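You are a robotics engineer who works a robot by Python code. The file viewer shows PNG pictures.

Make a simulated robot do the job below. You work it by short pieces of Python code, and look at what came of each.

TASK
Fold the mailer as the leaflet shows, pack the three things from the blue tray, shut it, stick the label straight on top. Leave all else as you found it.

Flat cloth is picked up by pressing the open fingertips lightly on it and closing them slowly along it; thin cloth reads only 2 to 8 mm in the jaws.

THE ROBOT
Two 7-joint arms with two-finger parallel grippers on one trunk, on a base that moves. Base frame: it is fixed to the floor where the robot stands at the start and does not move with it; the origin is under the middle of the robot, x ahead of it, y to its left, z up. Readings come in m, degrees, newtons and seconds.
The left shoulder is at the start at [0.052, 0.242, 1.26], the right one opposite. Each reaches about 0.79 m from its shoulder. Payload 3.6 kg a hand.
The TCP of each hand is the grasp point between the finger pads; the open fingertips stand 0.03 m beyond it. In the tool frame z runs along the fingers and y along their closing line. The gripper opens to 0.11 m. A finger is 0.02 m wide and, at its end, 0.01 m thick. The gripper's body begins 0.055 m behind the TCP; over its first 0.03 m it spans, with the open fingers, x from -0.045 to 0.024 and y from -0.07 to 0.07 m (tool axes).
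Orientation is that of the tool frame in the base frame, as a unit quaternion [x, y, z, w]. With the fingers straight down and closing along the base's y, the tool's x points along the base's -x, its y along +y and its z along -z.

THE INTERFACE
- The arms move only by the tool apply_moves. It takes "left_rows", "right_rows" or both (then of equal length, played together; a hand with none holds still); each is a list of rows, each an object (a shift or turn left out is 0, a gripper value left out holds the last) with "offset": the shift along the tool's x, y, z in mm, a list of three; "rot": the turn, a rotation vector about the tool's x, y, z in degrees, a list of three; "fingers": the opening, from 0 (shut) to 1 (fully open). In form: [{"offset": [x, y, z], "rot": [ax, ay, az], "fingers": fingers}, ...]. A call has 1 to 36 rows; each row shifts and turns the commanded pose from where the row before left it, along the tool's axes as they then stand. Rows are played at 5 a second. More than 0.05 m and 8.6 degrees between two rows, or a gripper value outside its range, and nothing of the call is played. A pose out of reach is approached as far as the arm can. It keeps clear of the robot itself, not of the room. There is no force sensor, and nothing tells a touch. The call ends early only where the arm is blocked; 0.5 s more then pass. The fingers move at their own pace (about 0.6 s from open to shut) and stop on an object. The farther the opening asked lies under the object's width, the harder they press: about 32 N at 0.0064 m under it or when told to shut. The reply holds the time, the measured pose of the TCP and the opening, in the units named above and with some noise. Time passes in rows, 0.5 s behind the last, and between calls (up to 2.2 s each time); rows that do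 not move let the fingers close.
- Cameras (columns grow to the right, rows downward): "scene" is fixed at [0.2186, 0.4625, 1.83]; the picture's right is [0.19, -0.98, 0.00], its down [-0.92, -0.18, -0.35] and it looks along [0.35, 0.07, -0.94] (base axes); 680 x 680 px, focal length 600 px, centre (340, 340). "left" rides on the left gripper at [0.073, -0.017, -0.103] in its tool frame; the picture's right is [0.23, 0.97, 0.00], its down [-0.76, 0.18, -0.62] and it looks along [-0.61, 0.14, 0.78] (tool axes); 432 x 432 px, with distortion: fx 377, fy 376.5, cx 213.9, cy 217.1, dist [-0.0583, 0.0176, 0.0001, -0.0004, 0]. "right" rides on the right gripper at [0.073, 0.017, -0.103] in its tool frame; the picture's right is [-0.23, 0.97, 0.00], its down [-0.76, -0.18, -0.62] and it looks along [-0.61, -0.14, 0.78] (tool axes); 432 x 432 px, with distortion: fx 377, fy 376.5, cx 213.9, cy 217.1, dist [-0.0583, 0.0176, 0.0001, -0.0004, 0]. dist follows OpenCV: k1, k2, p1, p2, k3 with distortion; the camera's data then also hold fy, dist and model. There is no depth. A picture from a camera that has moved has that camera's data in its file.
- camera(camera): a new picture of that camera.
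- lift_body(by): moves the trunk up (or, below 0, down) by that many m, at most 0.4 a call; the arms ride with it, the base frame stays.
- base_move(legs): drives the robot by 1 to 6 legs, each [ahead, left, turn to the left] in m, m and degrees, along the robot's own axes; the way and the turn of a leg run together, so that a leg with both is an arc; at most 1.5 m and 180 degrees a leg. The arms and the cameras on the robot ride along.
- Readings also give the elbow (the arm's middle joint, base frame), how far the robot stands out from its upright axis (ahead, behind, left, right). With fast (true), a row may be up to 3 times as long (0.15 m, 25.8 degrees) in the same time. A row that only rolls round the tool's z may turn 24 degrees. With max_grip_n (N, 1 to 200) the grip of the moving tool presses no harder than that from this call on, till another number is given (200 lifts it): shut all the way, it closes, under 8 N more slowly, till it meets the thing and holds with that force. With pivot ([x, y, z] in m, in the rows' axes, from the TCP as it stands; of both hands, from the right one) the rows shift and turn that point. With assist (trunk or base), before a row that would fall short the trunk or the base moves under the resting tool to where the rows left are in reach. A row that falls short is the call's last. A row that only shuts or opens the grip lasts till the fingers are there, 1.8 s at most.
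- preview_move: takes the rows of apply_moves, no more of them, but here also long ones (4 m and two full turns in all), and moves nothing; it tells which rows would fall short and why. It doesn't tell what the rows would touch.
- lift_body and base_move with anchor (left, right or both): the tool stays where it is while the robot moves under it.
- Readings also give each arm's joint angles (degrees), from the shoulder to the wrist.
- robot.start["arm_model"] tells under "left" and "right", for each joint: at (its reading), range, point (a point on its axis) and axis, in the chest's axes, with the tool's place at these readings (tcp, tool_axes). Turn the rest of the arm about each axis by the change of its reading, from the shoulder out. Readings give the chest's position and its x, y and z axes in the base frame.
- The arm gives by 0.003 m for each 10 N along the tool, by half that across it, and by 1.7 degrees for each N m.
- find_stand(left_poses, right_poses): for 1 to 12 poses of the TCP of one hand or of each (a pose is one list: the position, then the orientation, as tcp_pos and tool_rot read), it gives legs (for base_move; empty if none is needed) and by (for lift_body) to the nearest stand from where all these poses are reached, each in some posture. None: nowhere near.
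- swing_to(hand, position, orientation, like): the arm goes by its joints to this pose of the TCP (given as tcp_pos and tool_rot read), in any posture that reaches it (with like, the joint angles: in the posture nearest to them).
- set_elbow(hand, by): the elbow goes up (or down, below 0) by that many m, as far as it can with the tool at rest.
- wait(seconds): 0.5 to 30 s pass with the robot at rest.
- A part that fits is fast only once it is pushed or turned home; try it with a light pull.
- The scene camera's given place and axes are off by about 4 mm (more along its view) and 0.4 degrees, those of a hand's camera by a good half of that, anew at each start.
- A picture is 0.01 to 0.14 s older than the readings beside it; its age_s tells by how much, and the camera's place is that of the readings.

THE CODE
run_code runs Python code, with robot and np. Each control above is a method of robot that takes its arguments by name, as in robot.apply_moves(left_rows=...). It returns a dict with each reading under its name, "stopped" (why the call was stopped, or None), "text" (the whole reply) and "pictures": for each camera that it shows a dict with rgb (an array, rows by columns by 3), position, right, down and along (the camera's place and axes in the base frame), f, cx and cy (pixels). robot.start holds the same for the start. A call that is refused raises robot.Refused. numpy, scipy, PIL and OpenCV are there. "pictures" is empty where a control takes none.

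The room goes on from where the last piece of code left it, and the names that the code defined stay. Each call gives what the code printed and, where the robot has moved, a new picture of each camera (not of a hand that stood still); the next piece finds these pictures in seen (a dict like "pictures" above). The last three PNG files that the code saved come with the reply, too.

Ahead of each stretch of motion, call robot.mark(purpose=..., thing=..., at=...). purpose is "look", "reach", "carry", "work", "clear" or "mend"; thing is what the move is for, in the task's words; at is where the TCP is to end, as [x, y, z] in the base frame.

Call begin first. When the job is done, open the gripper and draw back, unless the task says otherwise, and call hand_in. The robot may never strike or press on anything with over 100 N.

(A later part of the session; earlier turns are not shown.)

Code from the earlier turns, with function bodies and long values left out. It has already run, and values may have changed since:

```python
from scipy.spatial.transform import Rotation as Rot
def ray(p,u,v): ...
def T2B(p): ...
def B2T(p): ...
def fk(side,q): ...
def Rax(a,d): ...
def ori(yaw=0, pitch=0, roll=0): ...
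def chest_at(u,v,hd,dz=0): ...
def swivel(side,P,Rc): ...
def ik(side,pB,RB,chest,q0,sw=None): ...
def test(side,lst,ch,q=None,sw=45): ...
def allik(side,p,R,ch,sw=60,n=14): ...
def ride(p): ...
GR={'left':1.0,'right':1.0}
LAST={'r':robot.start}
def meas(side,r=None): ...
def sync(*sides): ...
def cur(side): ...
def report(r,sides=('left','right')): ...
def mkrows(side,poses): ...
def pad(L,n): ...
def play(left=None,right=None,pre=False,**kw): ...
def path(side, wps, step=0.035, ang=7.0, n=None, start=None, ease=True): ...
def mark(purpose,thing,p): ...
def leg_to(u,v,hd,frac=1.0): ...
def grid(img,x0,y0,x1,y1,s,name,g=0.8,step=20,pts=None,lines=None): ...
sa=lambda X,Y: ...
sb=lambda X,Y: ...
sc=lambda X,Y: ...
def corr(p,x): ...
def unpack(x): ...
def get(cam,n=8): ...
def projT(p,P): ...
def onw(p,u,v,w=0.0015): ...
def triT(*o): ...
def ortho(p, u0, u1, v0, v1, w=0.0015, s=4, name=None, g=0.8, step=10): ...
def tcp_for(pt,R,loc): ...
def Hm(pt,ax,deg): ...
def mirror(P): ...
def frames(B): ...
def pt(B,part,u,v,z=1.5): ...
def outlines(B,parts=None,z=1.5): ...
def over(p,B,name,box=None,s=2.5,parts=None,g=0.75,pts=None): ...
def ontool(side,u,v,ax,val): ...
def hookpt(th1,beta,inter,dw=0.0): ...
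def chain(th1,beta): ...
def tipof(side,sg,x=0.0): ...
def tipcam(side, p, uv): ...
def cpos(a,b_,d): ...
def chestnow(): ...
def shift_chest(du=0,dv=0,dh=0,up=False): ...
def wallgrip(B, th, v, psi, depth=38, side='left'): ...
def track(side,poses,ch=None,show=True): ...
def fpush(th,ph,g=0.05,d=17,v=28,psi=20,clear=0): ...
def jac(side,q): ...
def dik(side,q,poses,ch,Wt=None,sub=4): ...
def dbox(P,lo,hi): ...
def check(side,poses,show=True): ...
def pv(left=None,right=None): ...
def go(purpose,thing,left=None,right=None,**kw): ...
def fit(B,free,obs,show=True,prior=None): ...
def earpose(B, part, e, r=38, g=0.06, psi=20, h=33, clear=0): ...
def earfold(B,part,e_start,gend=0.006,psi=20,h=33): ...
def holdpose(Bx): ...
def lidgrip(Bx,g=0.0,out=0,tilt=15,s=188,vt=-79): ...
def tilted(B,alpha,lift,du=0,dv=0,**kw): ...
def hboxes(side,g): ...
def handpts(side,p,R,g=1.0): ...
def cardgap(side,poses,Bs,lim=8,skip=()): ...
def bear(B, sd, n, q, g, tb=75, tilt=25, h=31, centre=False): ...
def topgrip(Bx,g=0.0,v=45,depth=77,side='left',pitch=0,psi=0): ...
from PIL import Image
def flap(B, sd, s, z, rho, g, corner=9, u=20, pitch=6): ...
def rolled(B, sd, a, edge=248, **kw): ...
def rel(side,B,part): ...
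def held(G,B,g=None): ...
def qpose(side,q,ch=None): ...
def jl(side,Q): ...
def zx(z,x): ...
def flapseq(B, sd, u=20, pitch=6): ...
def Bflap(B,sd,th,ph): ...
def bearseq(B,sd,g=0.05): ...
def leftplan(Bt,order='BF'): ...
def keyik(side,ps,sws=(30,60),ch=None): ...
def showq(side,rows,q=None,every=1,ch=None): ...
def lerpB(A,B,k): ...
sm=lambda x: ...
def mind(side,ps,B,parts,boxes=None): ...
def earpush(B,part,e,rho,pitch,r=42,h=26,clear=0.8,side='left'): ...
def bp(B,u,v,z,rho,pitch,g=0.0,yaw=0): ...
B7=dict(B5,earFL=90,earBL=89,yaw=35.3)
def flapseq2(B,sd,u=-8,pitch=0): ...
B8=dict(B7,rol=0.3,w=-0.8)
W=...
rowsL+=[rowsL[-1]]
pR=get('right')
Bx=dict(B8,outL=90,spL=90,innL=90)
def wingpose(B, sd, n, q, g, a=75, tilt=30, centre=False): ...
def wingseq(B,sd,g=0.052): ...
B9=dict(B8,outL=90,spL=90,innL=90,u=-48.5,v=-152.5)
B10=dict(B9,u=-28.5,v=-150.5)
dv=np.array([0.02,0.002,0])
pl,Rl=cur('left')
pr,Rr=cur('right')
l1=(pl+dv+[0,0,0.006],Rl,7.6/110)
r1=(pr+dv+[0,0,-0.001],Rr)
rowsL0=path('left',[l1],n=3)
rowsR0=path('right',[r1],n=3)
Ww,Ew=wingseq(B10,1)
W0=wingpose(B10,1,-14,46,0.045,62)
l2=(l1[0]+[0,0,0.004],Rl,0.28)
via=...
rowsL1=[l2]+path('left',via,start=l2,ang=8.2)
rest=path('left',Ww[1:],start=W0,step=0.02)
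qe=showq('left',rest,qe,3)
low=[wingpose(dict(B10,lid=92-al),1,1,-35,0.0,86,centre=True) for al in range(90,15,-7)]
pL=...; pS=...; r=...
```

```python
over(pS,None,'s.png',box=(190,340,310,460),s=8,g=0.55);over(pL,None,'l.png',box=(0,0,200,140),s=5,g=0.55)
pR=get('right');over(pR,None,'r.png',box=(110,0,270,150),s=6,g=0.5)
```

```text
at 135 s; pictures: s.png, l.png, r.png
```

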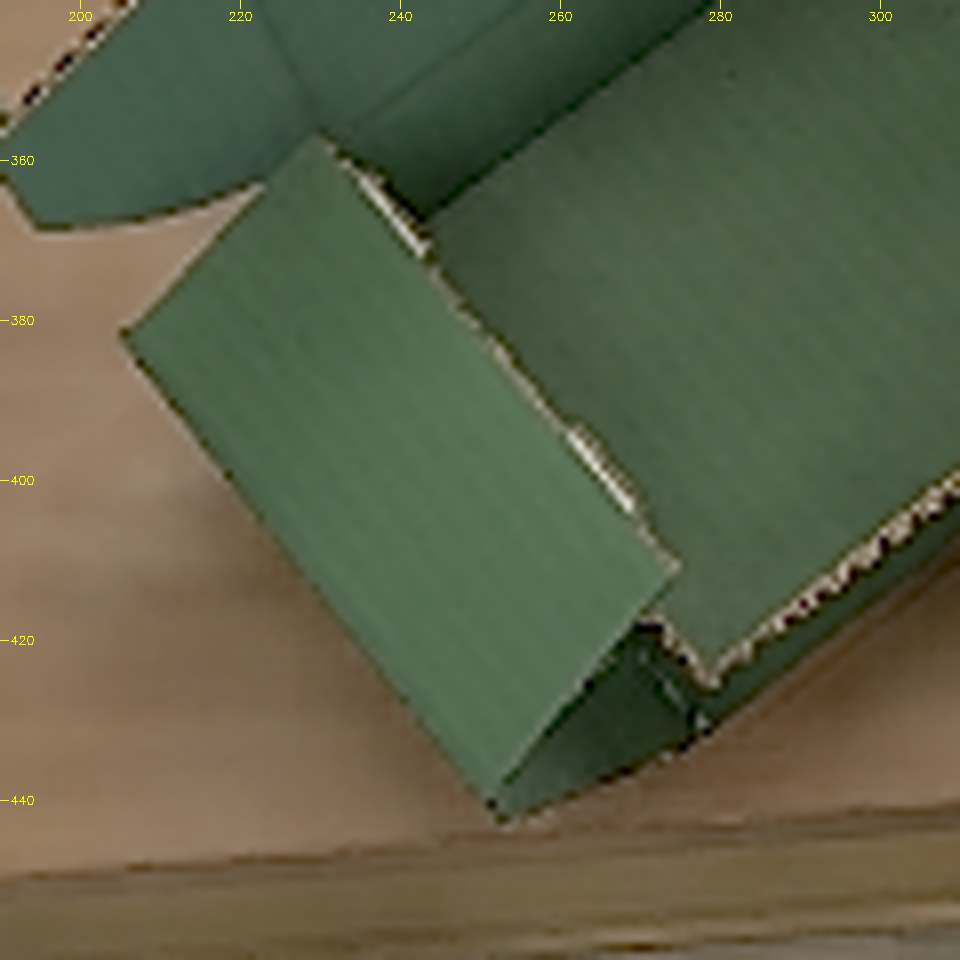

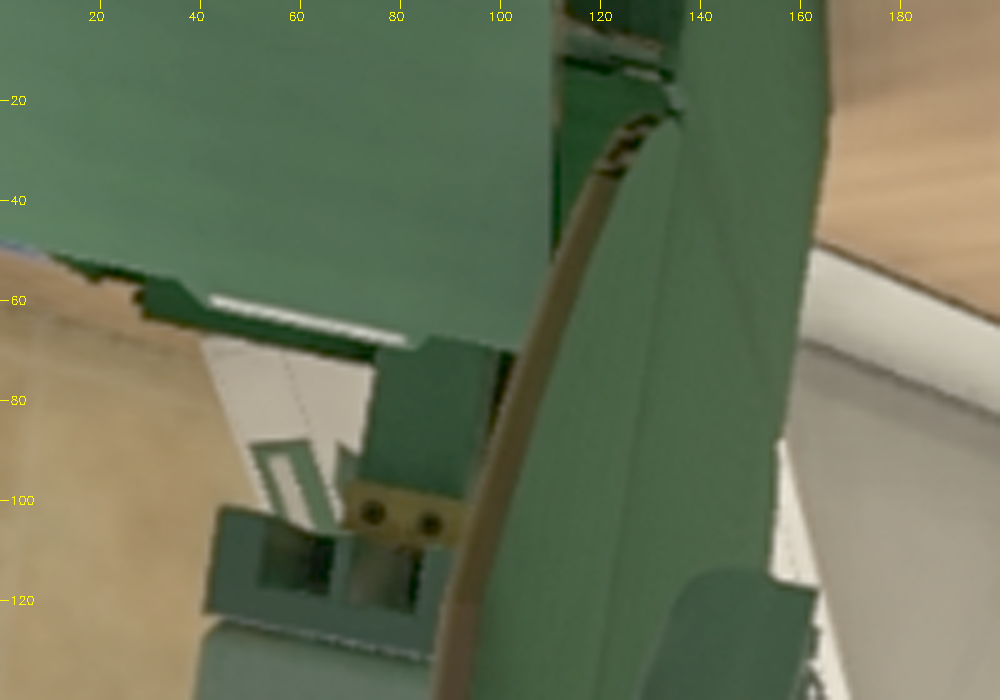

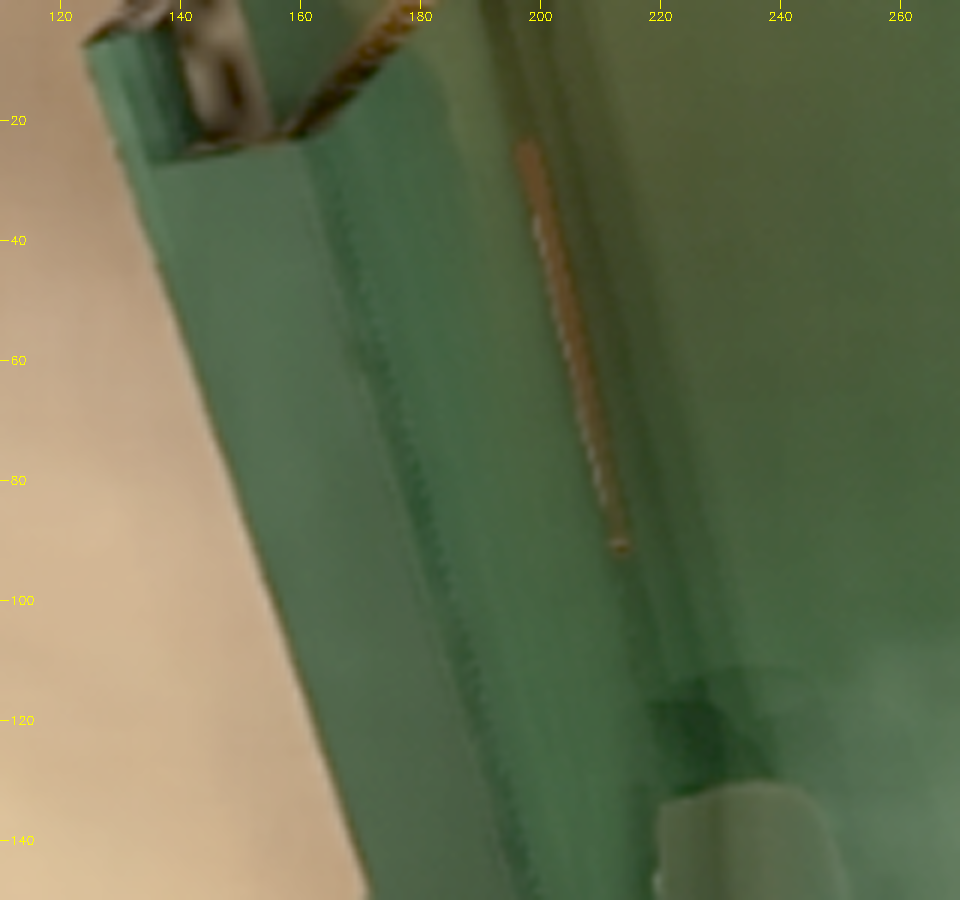

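```python
Bx=dict(B10,outL=50,spL=45,innL=55)
obs=[(pS,'innL',(-58,245,.75),(275,411)),(pS,'innL',(58,245,.75),(229.7,356.5)),(pS,'outL',(-65.3,174.5,.75),(252.5,443.5)),(pS,'innL',(-61.2,180.7,.75),(251.7,439.5)),(pS,'spL',(61.2,177,0),(205,381.7)),
(pS,'innL',(-44,247.5,.75),(269.3,404)),(pS,'innL',(-23,247.5,.75),(261,393.7)),(pS,'innL',(23,247.5,.75),(243,371.7)),(pS,'innL',(44,247.5,.75),(235,362)),
(pL,'innL',(23,247.5,0),(42,60)),(pL,'innL',(44,247.5,0),(82,68.5)),(pL,'innL',((58,245,0),(61.2,180.7,0)),(110.5,10)),(pL,'innL',((58,245,0),(61.2,180.7,0)),(110.5,45)),
(pS,'front',(-129.7,104.5,.75),(278.7,425.5)),(pS,'base',(-64.2,107.7,0),(278.5,432)),(pS,'wingL',(185,154,.75),(194.5,369))]
B11=fit(Bx,['u','v','outL','spL','innL','front'],obs)
over(pS,B11,'s.png',box=(190,340,310,460),s=8,g=0.55)
```

```text
{'u': -28.03, 'v': -149.19, 'outL': 49.85, 'spL': 50.25, 'innL': 42.29, 'front': 82.77} res [-1.1  0.3 -0.5 -0.4  0.8 -0.8  0.2 -0.2  1.6  1.  -0.  -0.6  0.  -0.5  0.3 -0.4  0.3 -0.6 -2.9 -0.6 -0.3 -0.  -1.   0.1 -0.2  0.1 -0.6 -0.1 -1.2 -0.6]
at 135 s; pictures: s.png
```

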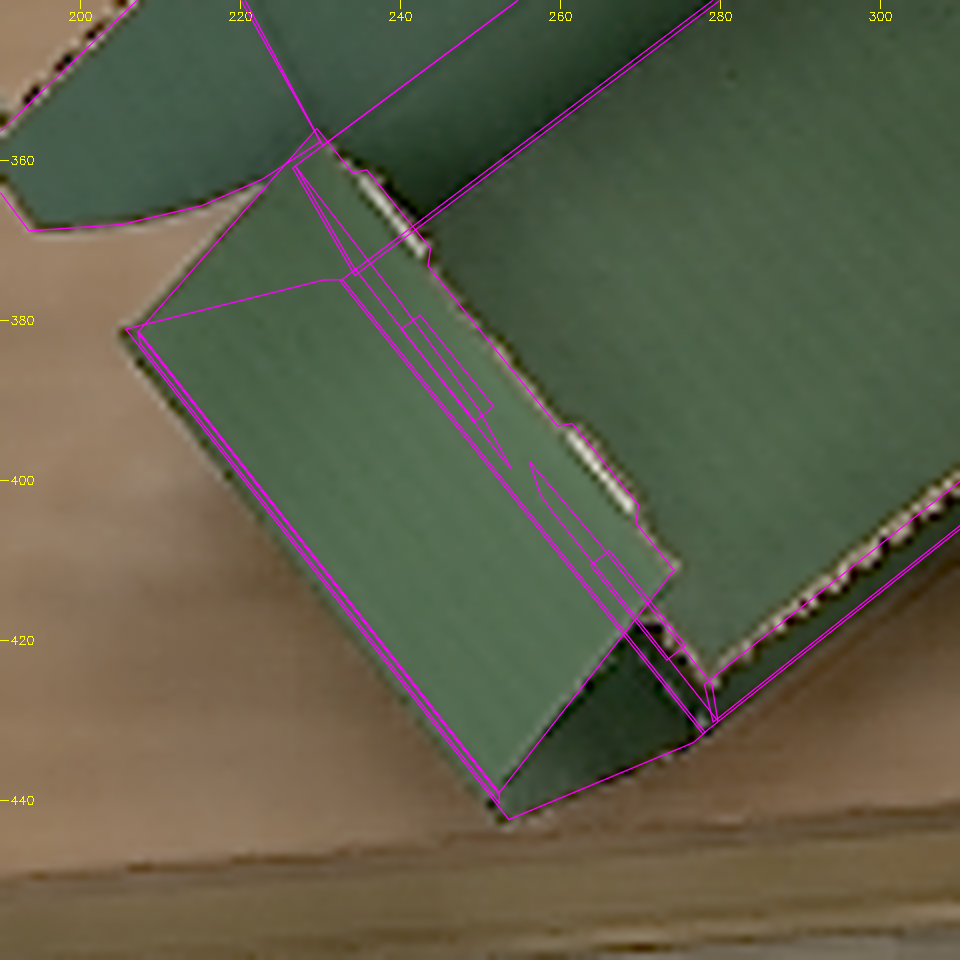

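```python
def toolray(p,side,px):
    o,d=ray(p,*px); P,R=meas(side); return R.T@(o-P)*1000,R.T@d
def ony(p,side,px,y):
    o,d=toolray(p,side,px); return o+d*(y-o[1])/d[1]
def onx(p,side,px,x):
    o,d=toolray(p,side,px); return o+d*(x-o[0])/d[0]
pR=get('right')
print('R now');
for nm,px in (('outer',(135.5,27.3)),('inner',(161,23)),('wall corner',(124,7))):
    print(nm,[onx(pR,'right',px,x).round(1) for x in (59,61,63,65)])
for nm,px in (('bead a',(199,35)),('bead b',(211,84)),('slot a',(198,23)),('slot b',(213.5,92))): print(nm,[onx(pR,'right',px,x).round(1) for x in ((44,46,48) if nm[-1]=='a' else (20,22,24))])
print('L pinch')
for nm,px in (('outer',(283,42)),('inner',(259,38)),('wall corner',(297,23.5))):
    print(nm,[onx(pL,'left',px,x).round(1) for x in (51,53,55,57)])
for nm,px in (('bead a',(226,44)),('bead b',(215,89)),('slot a',(227.5,31)),('slot b',(212.5,97))): print(nm,[onx(pL,'left',px,x).round(1) for x in ((36,38,40) if nm[-1]=='a' else (12,14,16))])
```

```text
R now
outer [array([59. , -8.8, 10.3]), array([61. , -5.7, -2.8]), array([ 63. ,  -2.6, -15.9]), array([ 65. ,   0.4, -29.1])]
inner [array([59. , -1. ,  6.4]), array([61. ,  1.2, -6.2]), array([ 63. ,   3.4, -18.9]), array([ 65. ,   5.6, -31.5])]
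wall corner [array([ 59. , -23.3,  64. ]), array([ 61. , -18.5,  44.6]), array([ 63. , -13.8,  25.3]), array([65. , -9. ,  5.9])]
bead a [array([44. ,  3.9, 53.9]), array([46. ,  4.7, 44.2]), array([48. ,  5.6, 34.5])]
bead b [array([20. ,  2.8, 66.8]), array([22. ,  3.3, 60.8]), array([24. ,  3.8, 54.8])]
slot a [array([44. ,  2.6, 77.7]), array([46. ,  3.5, 66.5]), array([48. ,  4.5, 55.3])]
slot b [array([20.,  4., 56.]), array([22. ,  4.5, 50.3]), array([24. ,  5. , 44.7])]
L pinch
outer [array([51. ,  7.9,  3. ]), array([53. ,  5.6, -7.4]), array([ 55. ,   3.3, -17.9]), array([ 57. ,   1. , -28.4])]
inner [array([51. ,  0.9,  0.5]), array([53. , -0.7, -9.7]), array([ 55. ,  -2.3, -19.9]), array([ 57. ,  -3.9, -30.1])]
wall corner [array([51. , 18.6, 39.7]), array([53. , 15.3, 25.7]), array([55. , 12. , 11.6]), array([57. ,  8.6, -2.4])]
bead a [array([36. , -3.1, 51.5]), array([38. , -3.8, 42.7]), array([40. , -4.5, 34. ])]
bead b [array([12. , -2. , 67.6]), array([14. , -2.5, 61.9]), array([16. , -2.9, 56.1])]
slot a [array([36. , -1.8, 75.5]), array([38. , -2.6, 65.4]), array([40. , -3.3, 55.3])]
slot b [array([12. , -3.1, 56.9]), array([14. , -3.5, 51.5]), array([16. , -4. , 46.1])]
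at 135 s; pictures: none, as the robot has not moved
```

```python
pr,Rr=cur('right'); print(pr)
rows=[(pr+[0,0,-d/1000],Rr) for d in (2,6,10,14,16.5,16.5)]
r=go('work','tabs of the right side wall',right=rows,max_grip_n=12)
pR2=get('right');over(pR2,None,'r.png',box=(100,0,280,150),s=6,g=0.5)
pL2=get('left');over(pL2,None,'l.png',box=(0,0,200,140),s=5,g=0.55)
```

```text
[ 0.0315 -0.2388  0.0503]
right {'tray': (0.057, 4, 16), 'leaf1': (0.044, 4, 12), 'leaf2': (0.054, 0, 12)} q min [  72   46  -97   97 -132   81 -149] max [  74   47  -97   99 -132   83 -149] end elbow [ 0.01 -0.51  0.33]
6 rows: every row is in reach
t 136.8 stopped: None
  left tcp [-0.0364  0.0555  0.1444] err mm [ 0.2 -0.5  1. ] deg [0.1 0.1 0.1] w 0.0442 elbow [-0.415  0.133  0.236] q [ 51  19 -42  66 119 -82 -47]
  right tcp [ 0.0335 -0.2356  0.0394] err mm [2.  3.2 5.6] deg [-0.  -0.3 -0. ] w 0.0091 elbow [ 0.009 -0.506  0.34 ] q [  73   45  -97   97 -132   82 -149]
at 137 s; pictures: scene, right, r.png, l.png
```

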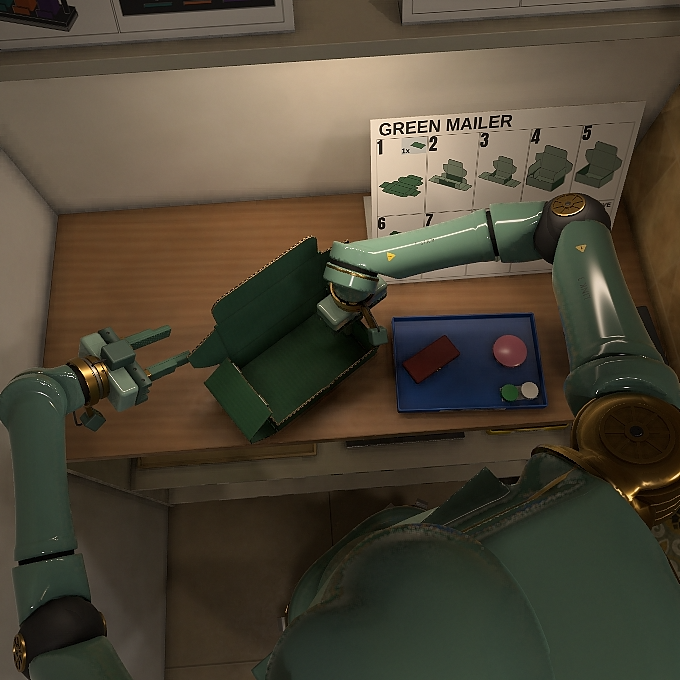

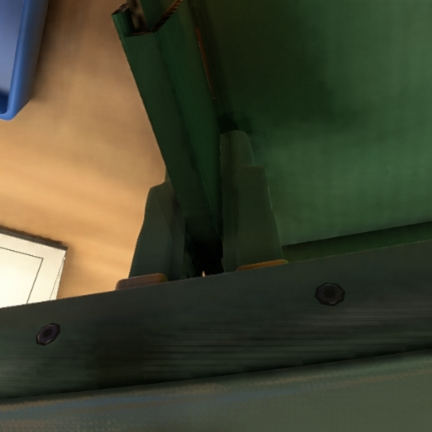

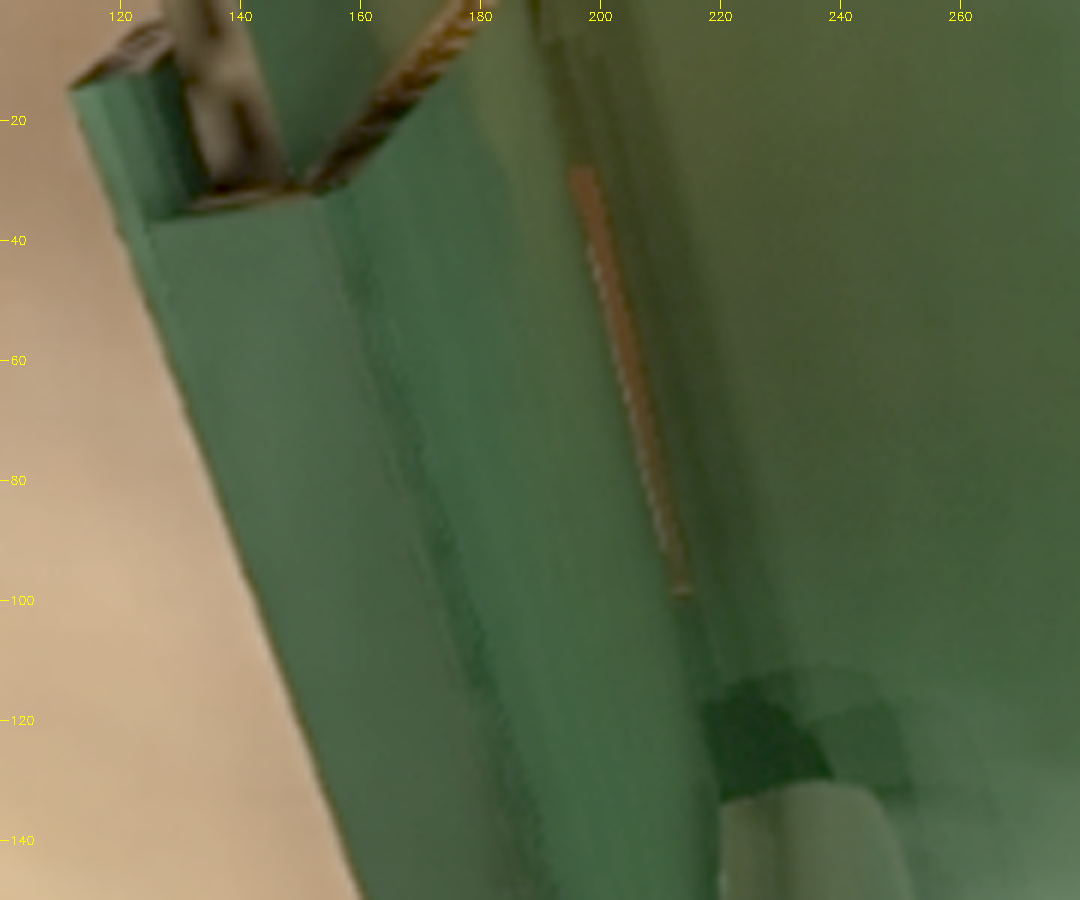

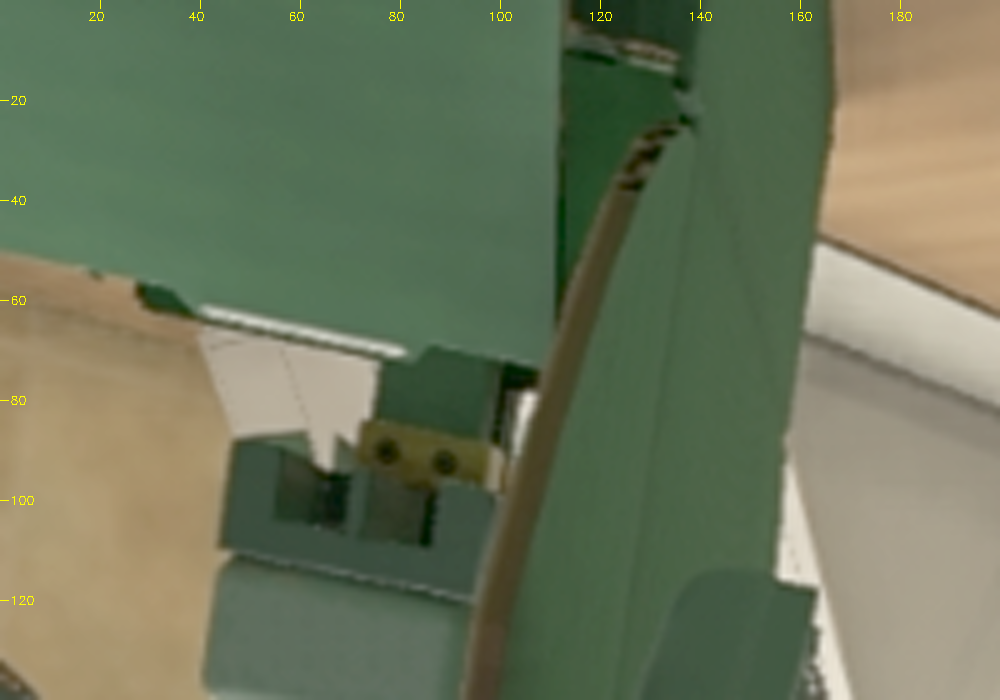

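```python
pr,Rr=cur('right')
rows=[(pr+[0,0,0.003],Rr,GR['right']),(pr+[0.0005,0.001,0.0052],Rr,GR['right']),(pr+[0.0005,0.001,0.0052],Rr,0.018/0.11),(pr+[0.0005,0.001,0.0052],Rr,0.018/0.11)]
r=go('work','tabs of the right side wall',right=rows)
pR3=get('right');over(pR3,None,'r.png',box=(80,0,300,280),s=3.5,g=0.5)
pL3=get('left');over(pL3,None,'l.png',box=(0,0,200,140),s=5,g=0.55)
```

```text
right {'leaf1': (0.047, 0, 12), 'leaf2': (0.054, 3, 12)} q min [  73   46  -97   97 -132   81 -149] max [  73   46  -97   97 -132   82 -149] end elbow [ 0.01 -0.51  0.34]
4 rows: every row is in reach
t 138.2 stopped: None
  left tcp [-0.0345  0.0567  0.1442] err mm [2.1 0.7 0.8] deg [0.1 0.  0.3] w 0.0442 elbow [-0.415  0.133  0.236] q [ 52  19 -42  66 119 -82 -47]
  right tcp [ 0.0334 -0.2366  0.0384] err mm [ 1.4  1.2 -0.6] deg [-0.1 -0.2 -0. ] w 0.0181 elbow [ 0.01  -0.506  0.335] q [  73   45  -97   97 -132   82 -149]
at 138 s; pictures: scene, right, r.png, l.png
```

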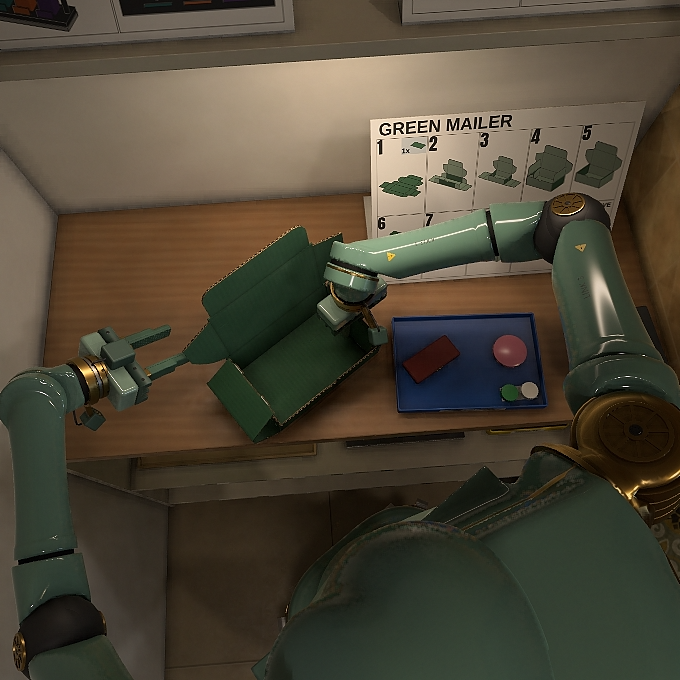

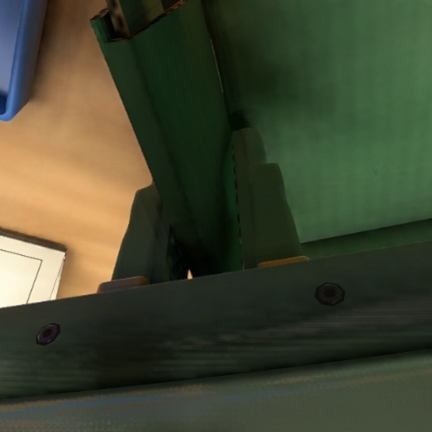

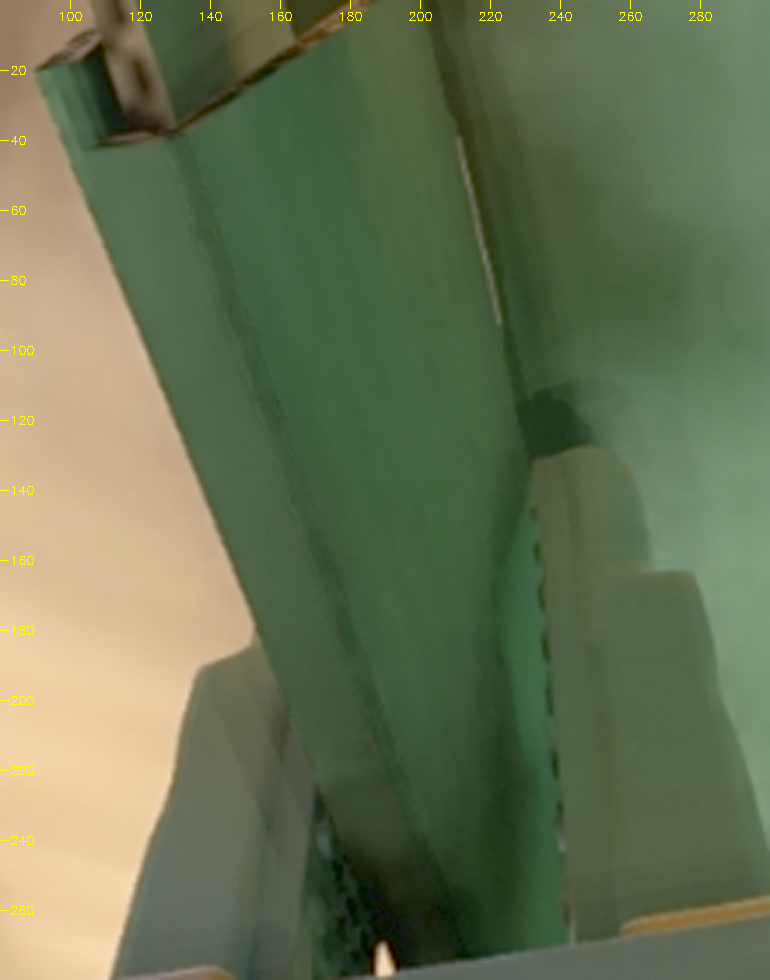

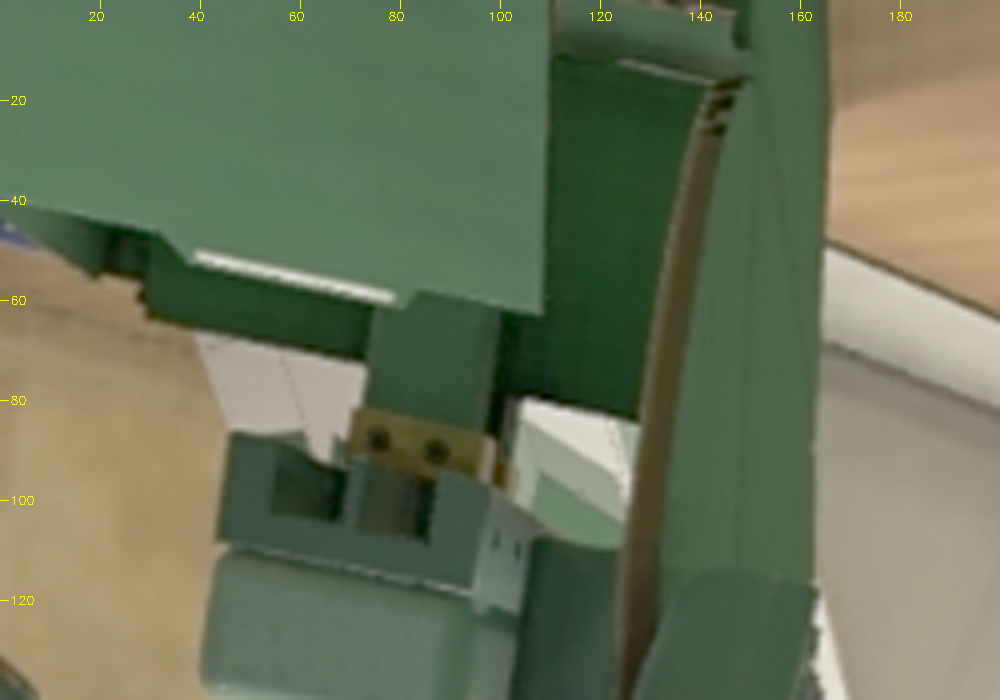

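```python
def zoom(p,box,s,g=0.5,lo=None):
    im=np.clip(p['rgb'].astype(float)/255,0,1)**g; x0,y0,x1,y1=box
    return Image.fromarray((im[y0:y1,x0:x1]*255).astype(np.uint8)).resize((int((x1-x0)*s),int((y1-y0)*s)),Image.BICUBIC)
def sheet(ims,name,cols=1):
    w=max(i.size[0] for i in ims);h=max(i.size[1] for i in ims);rows=-(-len(ims)//cols); S=Image.new('RGB',(w*cols,h*rows))
    for k,i in enumerate(ims): S.paste(i,((k%cols)*w,(k//cols)*h))
    S.save(name)
sheet([zoom(p,(5,40,55,72),14,0.45).rotate(180) for p in (pL,pL2,pL3)]+[zoom(p,(105,0,155,32),14,0.45).rotate(180) for p in (pL,pL2,pL3)],'a.png',2)
pS3=get('scene'); sheet([zoom(p,(335,315,395,370),12,0.45) for p in (pS,pS3)],'b.png',2)
sheet([zoom(p,(80,0,190,60),9,0.45) for p in (pR,pR2,pR3)],'c.png',1)
print(B2T(pL['position']))
```

```text
[-0.1214  0.1494  0.1353]
at 138 s; pictures: a.png, b.png, c.png
```

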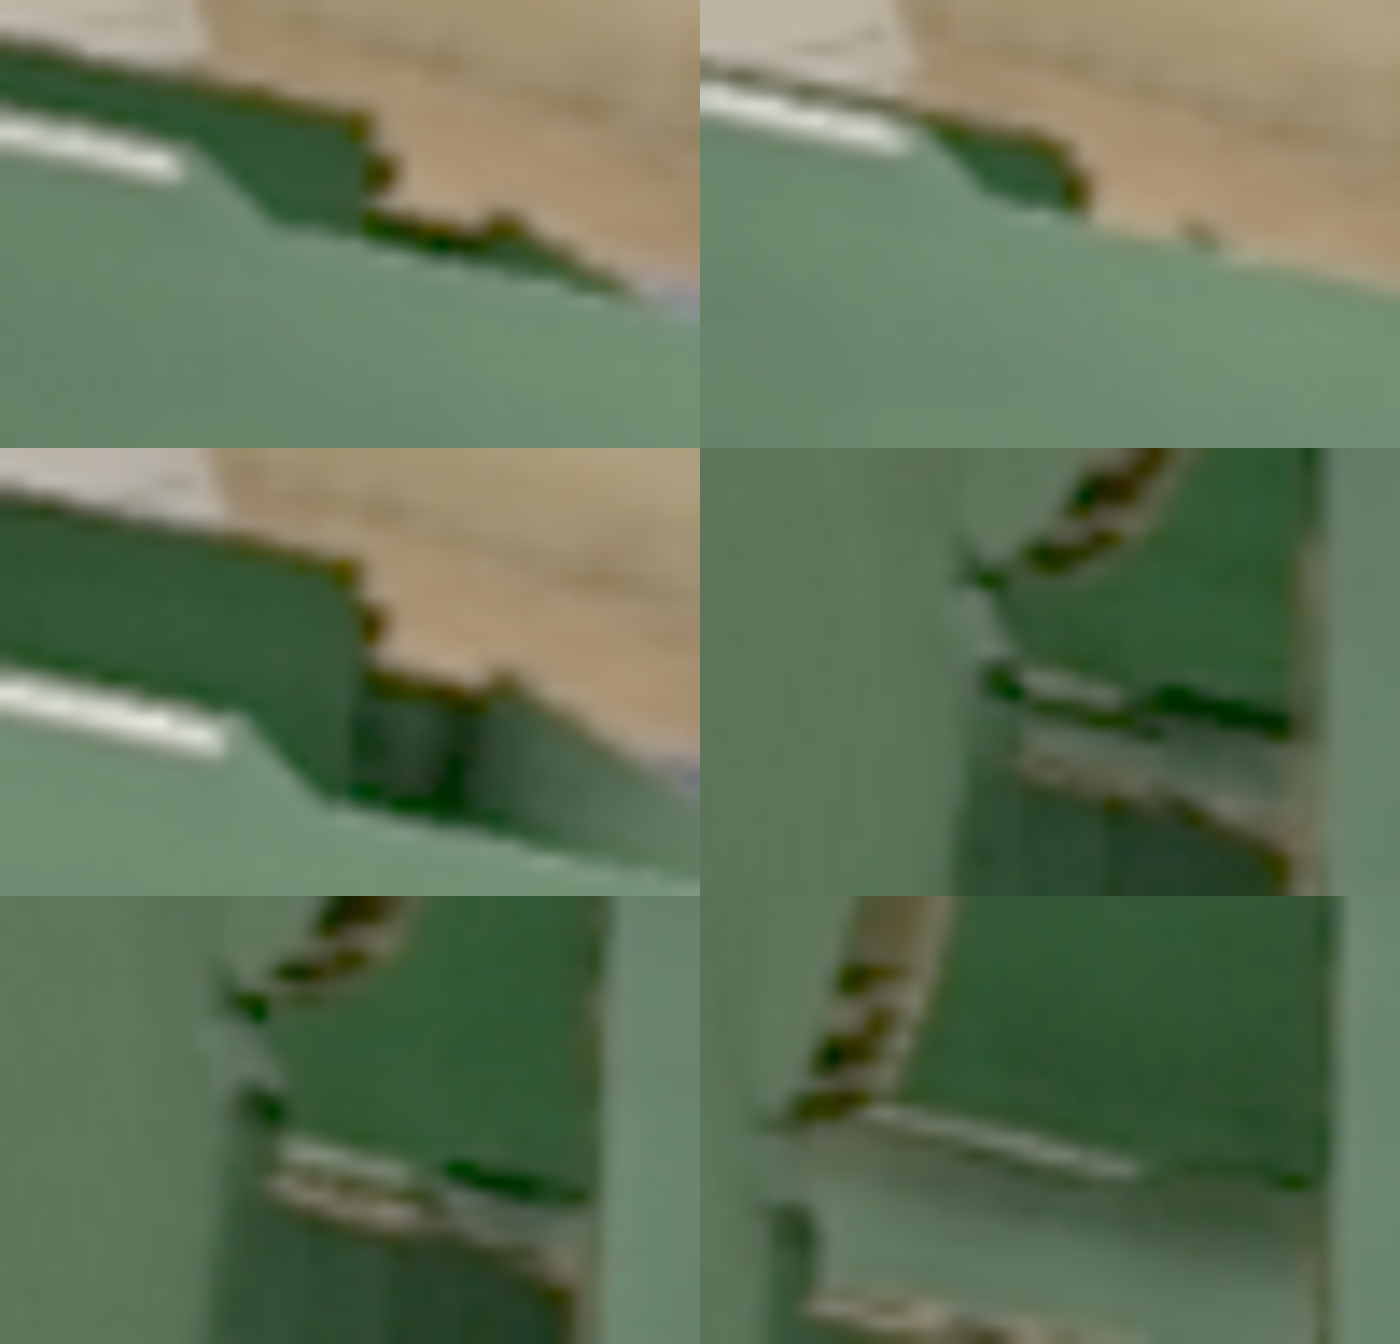

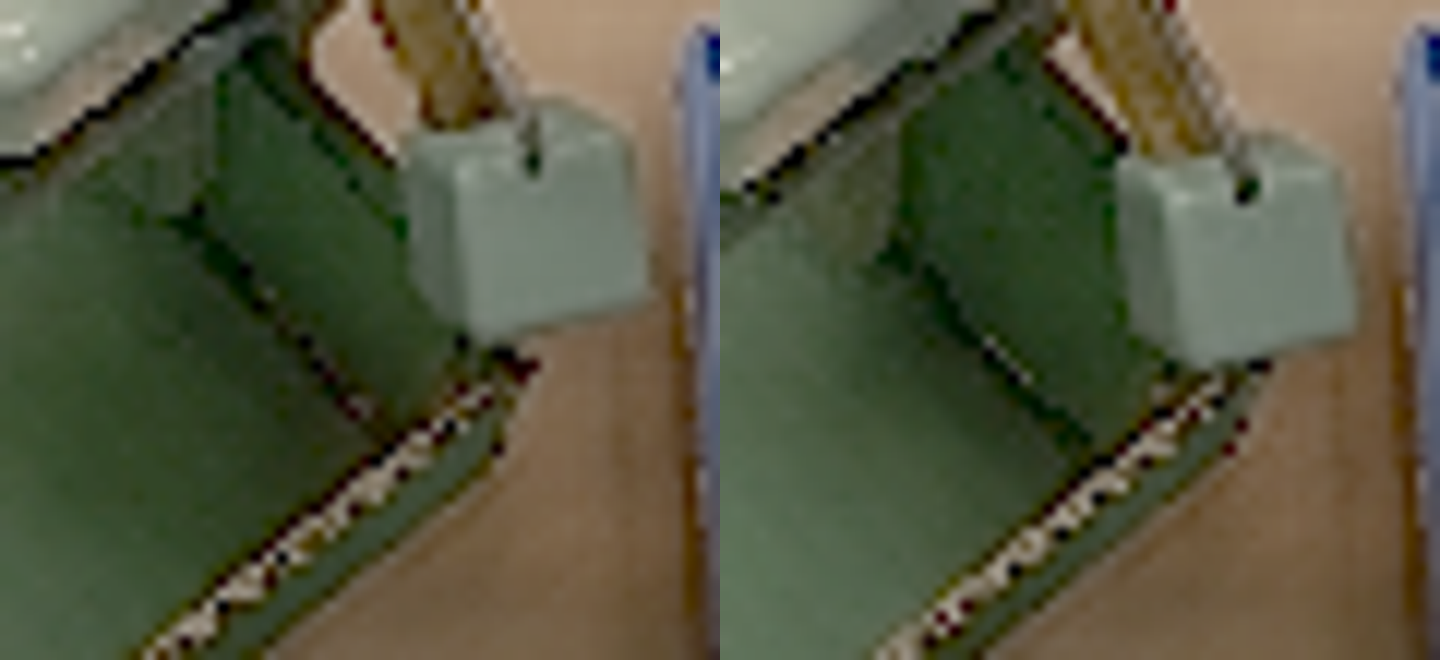

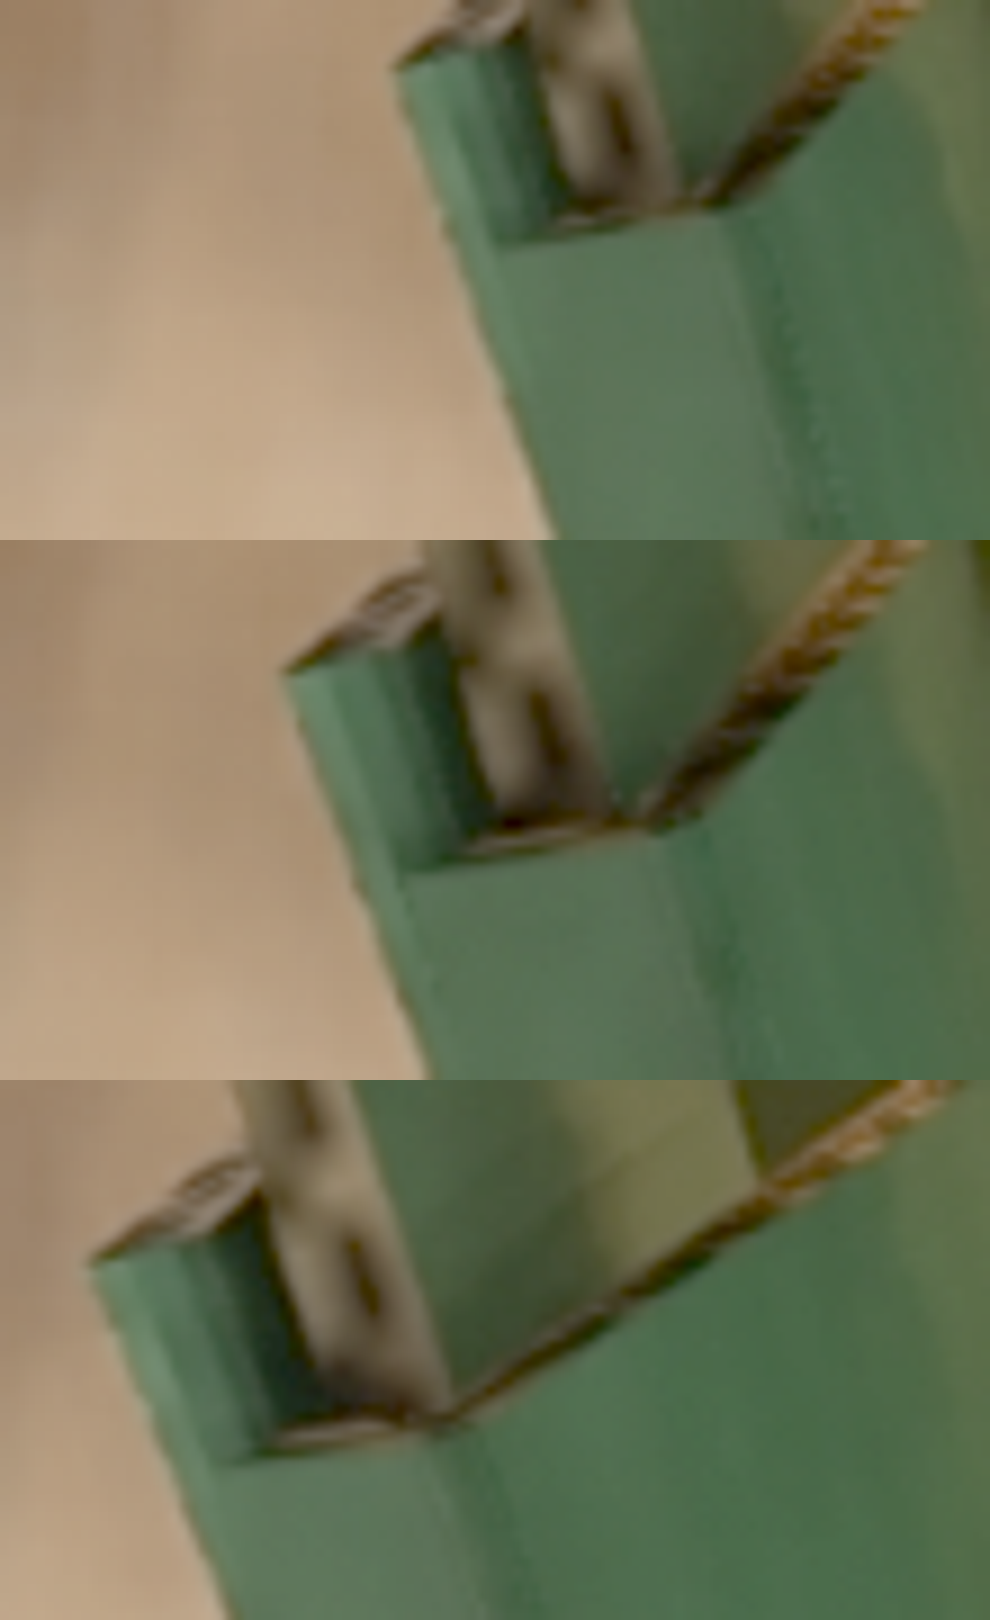

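```python
for px in ((100,291),(216,273),(330,256)):
    o,d=toolray(pR3,'right',px); print('rail edge',[(o+d*(z-o[2])/d[2]).round(1) for z in (-52,-55,-58)])
P,R=meas('right')
for nm,px in (('rail low front',(46,86)),('rail top front',(43.5,109)),('brass low',(72,82)),('brass top',(70,90)),('rail low back',(98,96)),('box low',(104,100))):
    o,d=ray(pL3,*px); o=R.T@(o-P)*1000; d=R.T@d; print(nm,[(o+d*(y-o[1])/d[1]).round(1) for y in (62,20)])
over(pS3,None,'s.png',box=(190,210,400,450),s=4.5,g=0.55)
Bx=dict(B11,back=81,lid=0)
for pit in (25,37):
    ps=bp(Bx,35,-104.5,14,0,pit,0.1); print(pit); keyik('right',ps,sws=(60,90,110,125))
    showq('right',path('right',[ps]),every=9)
```

```text
rail edge [array([ 20.8, -16.6, -52. ]), array([ 23.9, -14.5, -55. ]), array([ 27.1, -12.3, -58. ])]
rail edge [array([ 20.8,   7.5, -52. ]), array([ 23.9,   8.2, -55. ]), array([ 27.1,   8.9, -58. ])]
rail edge [array([ 20.5,  29.2, -52. ]), array([ 23.6,  28.6, -55. ]), array([ 26.8,  28. , -58. ])]
rail low front [array([ 18.2,  62. , -54.7]), array([ 32.5,  20. , -50.7])]
rail top front [array([ 17.4,  62. , -74.2]), array([ 31.7,  20. , -72.5])]
brass low [array([ -2.7,  62. , -46.8]), array([  9.1,  20. , -41.9])]
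brass top [array([ -2.1,  62. , -53.8]), array([  9.8,  20. , -49.7])]
rail low back [array([-26.1,  62. , -53.8]), array([-17.2,  20. , -49.7])]
box low [array([-31.7,  62. , -56.1]), array([-23.4,  20. , -52.2])]
25
    sw 60 [([31, 42, -49, 108, 55, -91, 76], -0.55)]
    sw 90 [([62, 50, -90, 108, 57, -74, 92], -0.54), ([63, 50, -91, 108, -164, 74, -129], -0.54), ([47, 48, -71, 108, 57, -82, 85], -0.55)]
    sw 110 [([77, 48, -110, 108, 57, -66, 99], -0.52), ([85, 46, -120, 108, -157, 61, -110], -0.51)]
    sw 125 [([95, 40, -135, 108, 53, -54, 112], -0.48), ([97, 38, -138, 108, -155, 52, -94], -0.47)]
0 [ 0.034 -0.236  0.039] [  72.   46.  -97.   99. -134.   80. -147.] sw 94 E [ 0.01 -0.51  0.34]
5 [ 0.051 -0.222  0.04 ] [  67.   50.  -96.  108. -162.   72. -126.] sw 93 E [ 0.   -0.54  0.32]
37
    sw 60 [([23, 43, -48, 113, 35, -79, 77], -0.58)]
    sw 90 [([56, 52, -91, 113, 36, -72, 102], -0.56), ([41, 50, -71, 113, 36, -75, 92], -0.57)]
    sw 110 [([67, 51, -104, 113, 35, -69, 109], -0.55), ([81, 47, -121, 113, 34, -66, 120], -0.52)]
    sw 125 [([87, 44, -130, 113, 33, -64, 126], -0.5)]
0 [ 0.033 -0.237  0.039] [  72.   47.  -97.   99. -135.   80. -146.] sw 94 E [ 0.01 -0.51  0.33]
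6 [ 0.046 -0.225  0.037] [  61.   52.  -97.  113. -183.   70. -114.] sw 93 E [-0.01 -0.55  0.31]
at 138 s; pictures: s.png
```

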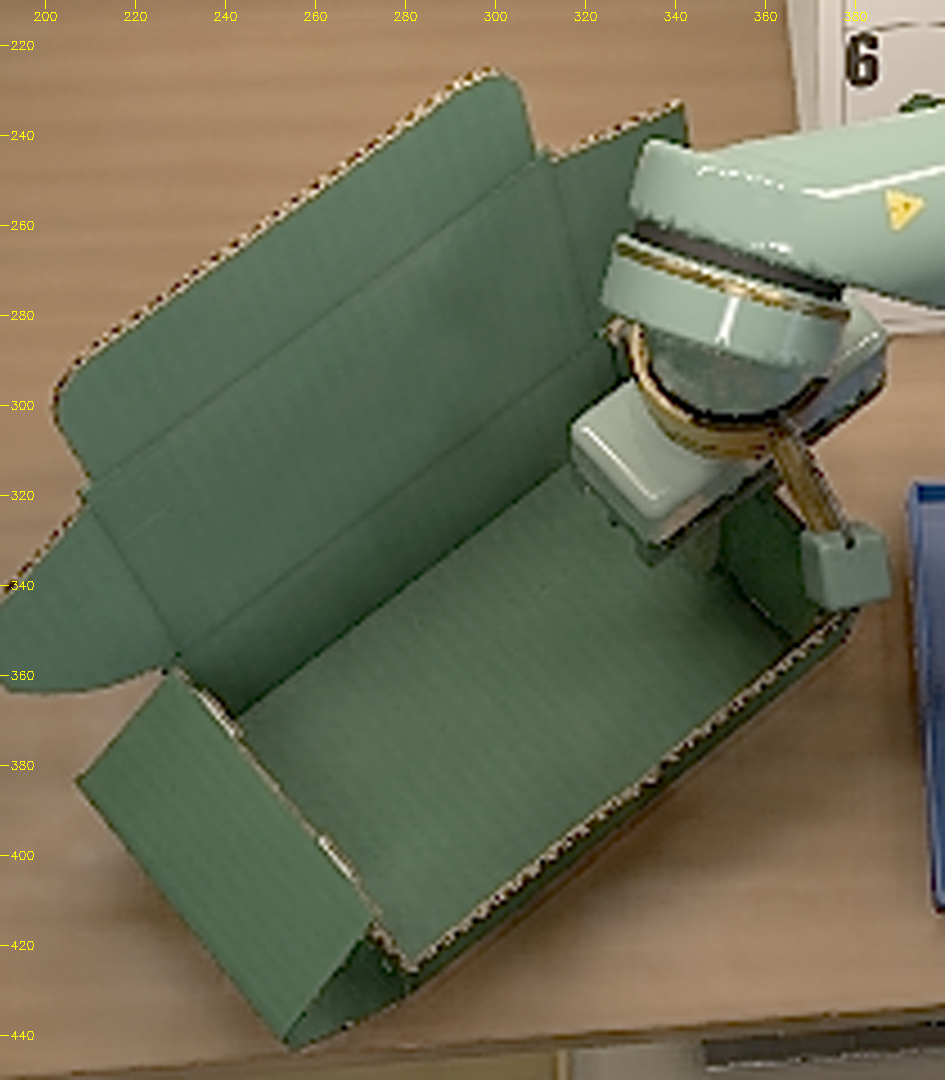

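```python
pr,Rr=cur('right'); pl,Rl=cur('left'); Fb=frames(B11)['base'][:3,:3]
Rn=Fb@ori(0,0,-1.0); Rn=Rax('z',np.degrees(np.arctan2(-Rr[1,0],-Rr[0,0])))@ori(0,0,-1.0); print(np.degrees(Rot.from_matrix(Rn@Rr.T).as_rotvec()))
tip=pr+0.03*Rr[:,2]+Fb@[0,-0.0008,0]
pn=tip-0.03*Rn[:,2]
rowsR=[(pn+[0,0,0.003],Rr,0.018/0.11),(pn+[0,0,0.005],Rn,0.018/0.11),(pn+[0,0,0.004],Rn,0.0135/0.11),(pn+[0,0,0.003],Rn,0.0135/0.11),(pn+[0,0,0.002],Rn,0.0098/0.11),(pn+[0,0,0.0005],Rn,0.0098/0.11),(pn+[0,0,-0.001],Rn,0.0098/0.11)]
rowsL=pad(path('left',[(pl+Fb@[-0.011,0,0],Rl)],n=3),len(rowsR))
r=go('mend','tabs of the right side wall',left=rowsL,right=rowsR)
pR4=get('right');pL4=get('left');pS4=get('scene')
over(pR4,None,'r.png',box=(80,0,300,280),s=3.5,g=0.5);over(pL4,None,'l.png',box=(0,0,200,140),s=5,g=0.55)
```

```text
[-2.0328 -1.4553  0.    ]
left {'Lwall': (0.052, 0, 10)} q min [ 49  20 -42  68 119 -82 -46] max [ 51  21 -42  71 119 -81 -45] end elbow [-0.43  0.14  0.23]
right {'leaf1': (0.051, 0, 12), 'leaf2': (0.054, 0, 12)} q min [  73   44  -98   98 -134   82 -149] max [  74   46  -97   98 -132   84 -147] end elbow [ 0.01 -0.5   0.34]
7 rows: every row is in reach
t 140.3 stopped: None
  left tcp [-0.0441  0.0493  0.1445] err mm [ 1.4 -0.4  1.1] deg [0.1 0.  0.3] w 0.0442 elbow [-0.425  0.133  0.231] q [ 50  20 -42  71 118 -81 -45]
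  right tcp [ 0.0332 -0.2353  0.0388] err mm [1.5 2.  0.8] deg [-0.   0.1  0.2] w 0.011 elbow [ 0.013 -0.499  0.338] q [  74   44  -98   97 -133   84 -148]
at 140 s; pictures: scene, right, left, r.png, l.png
```

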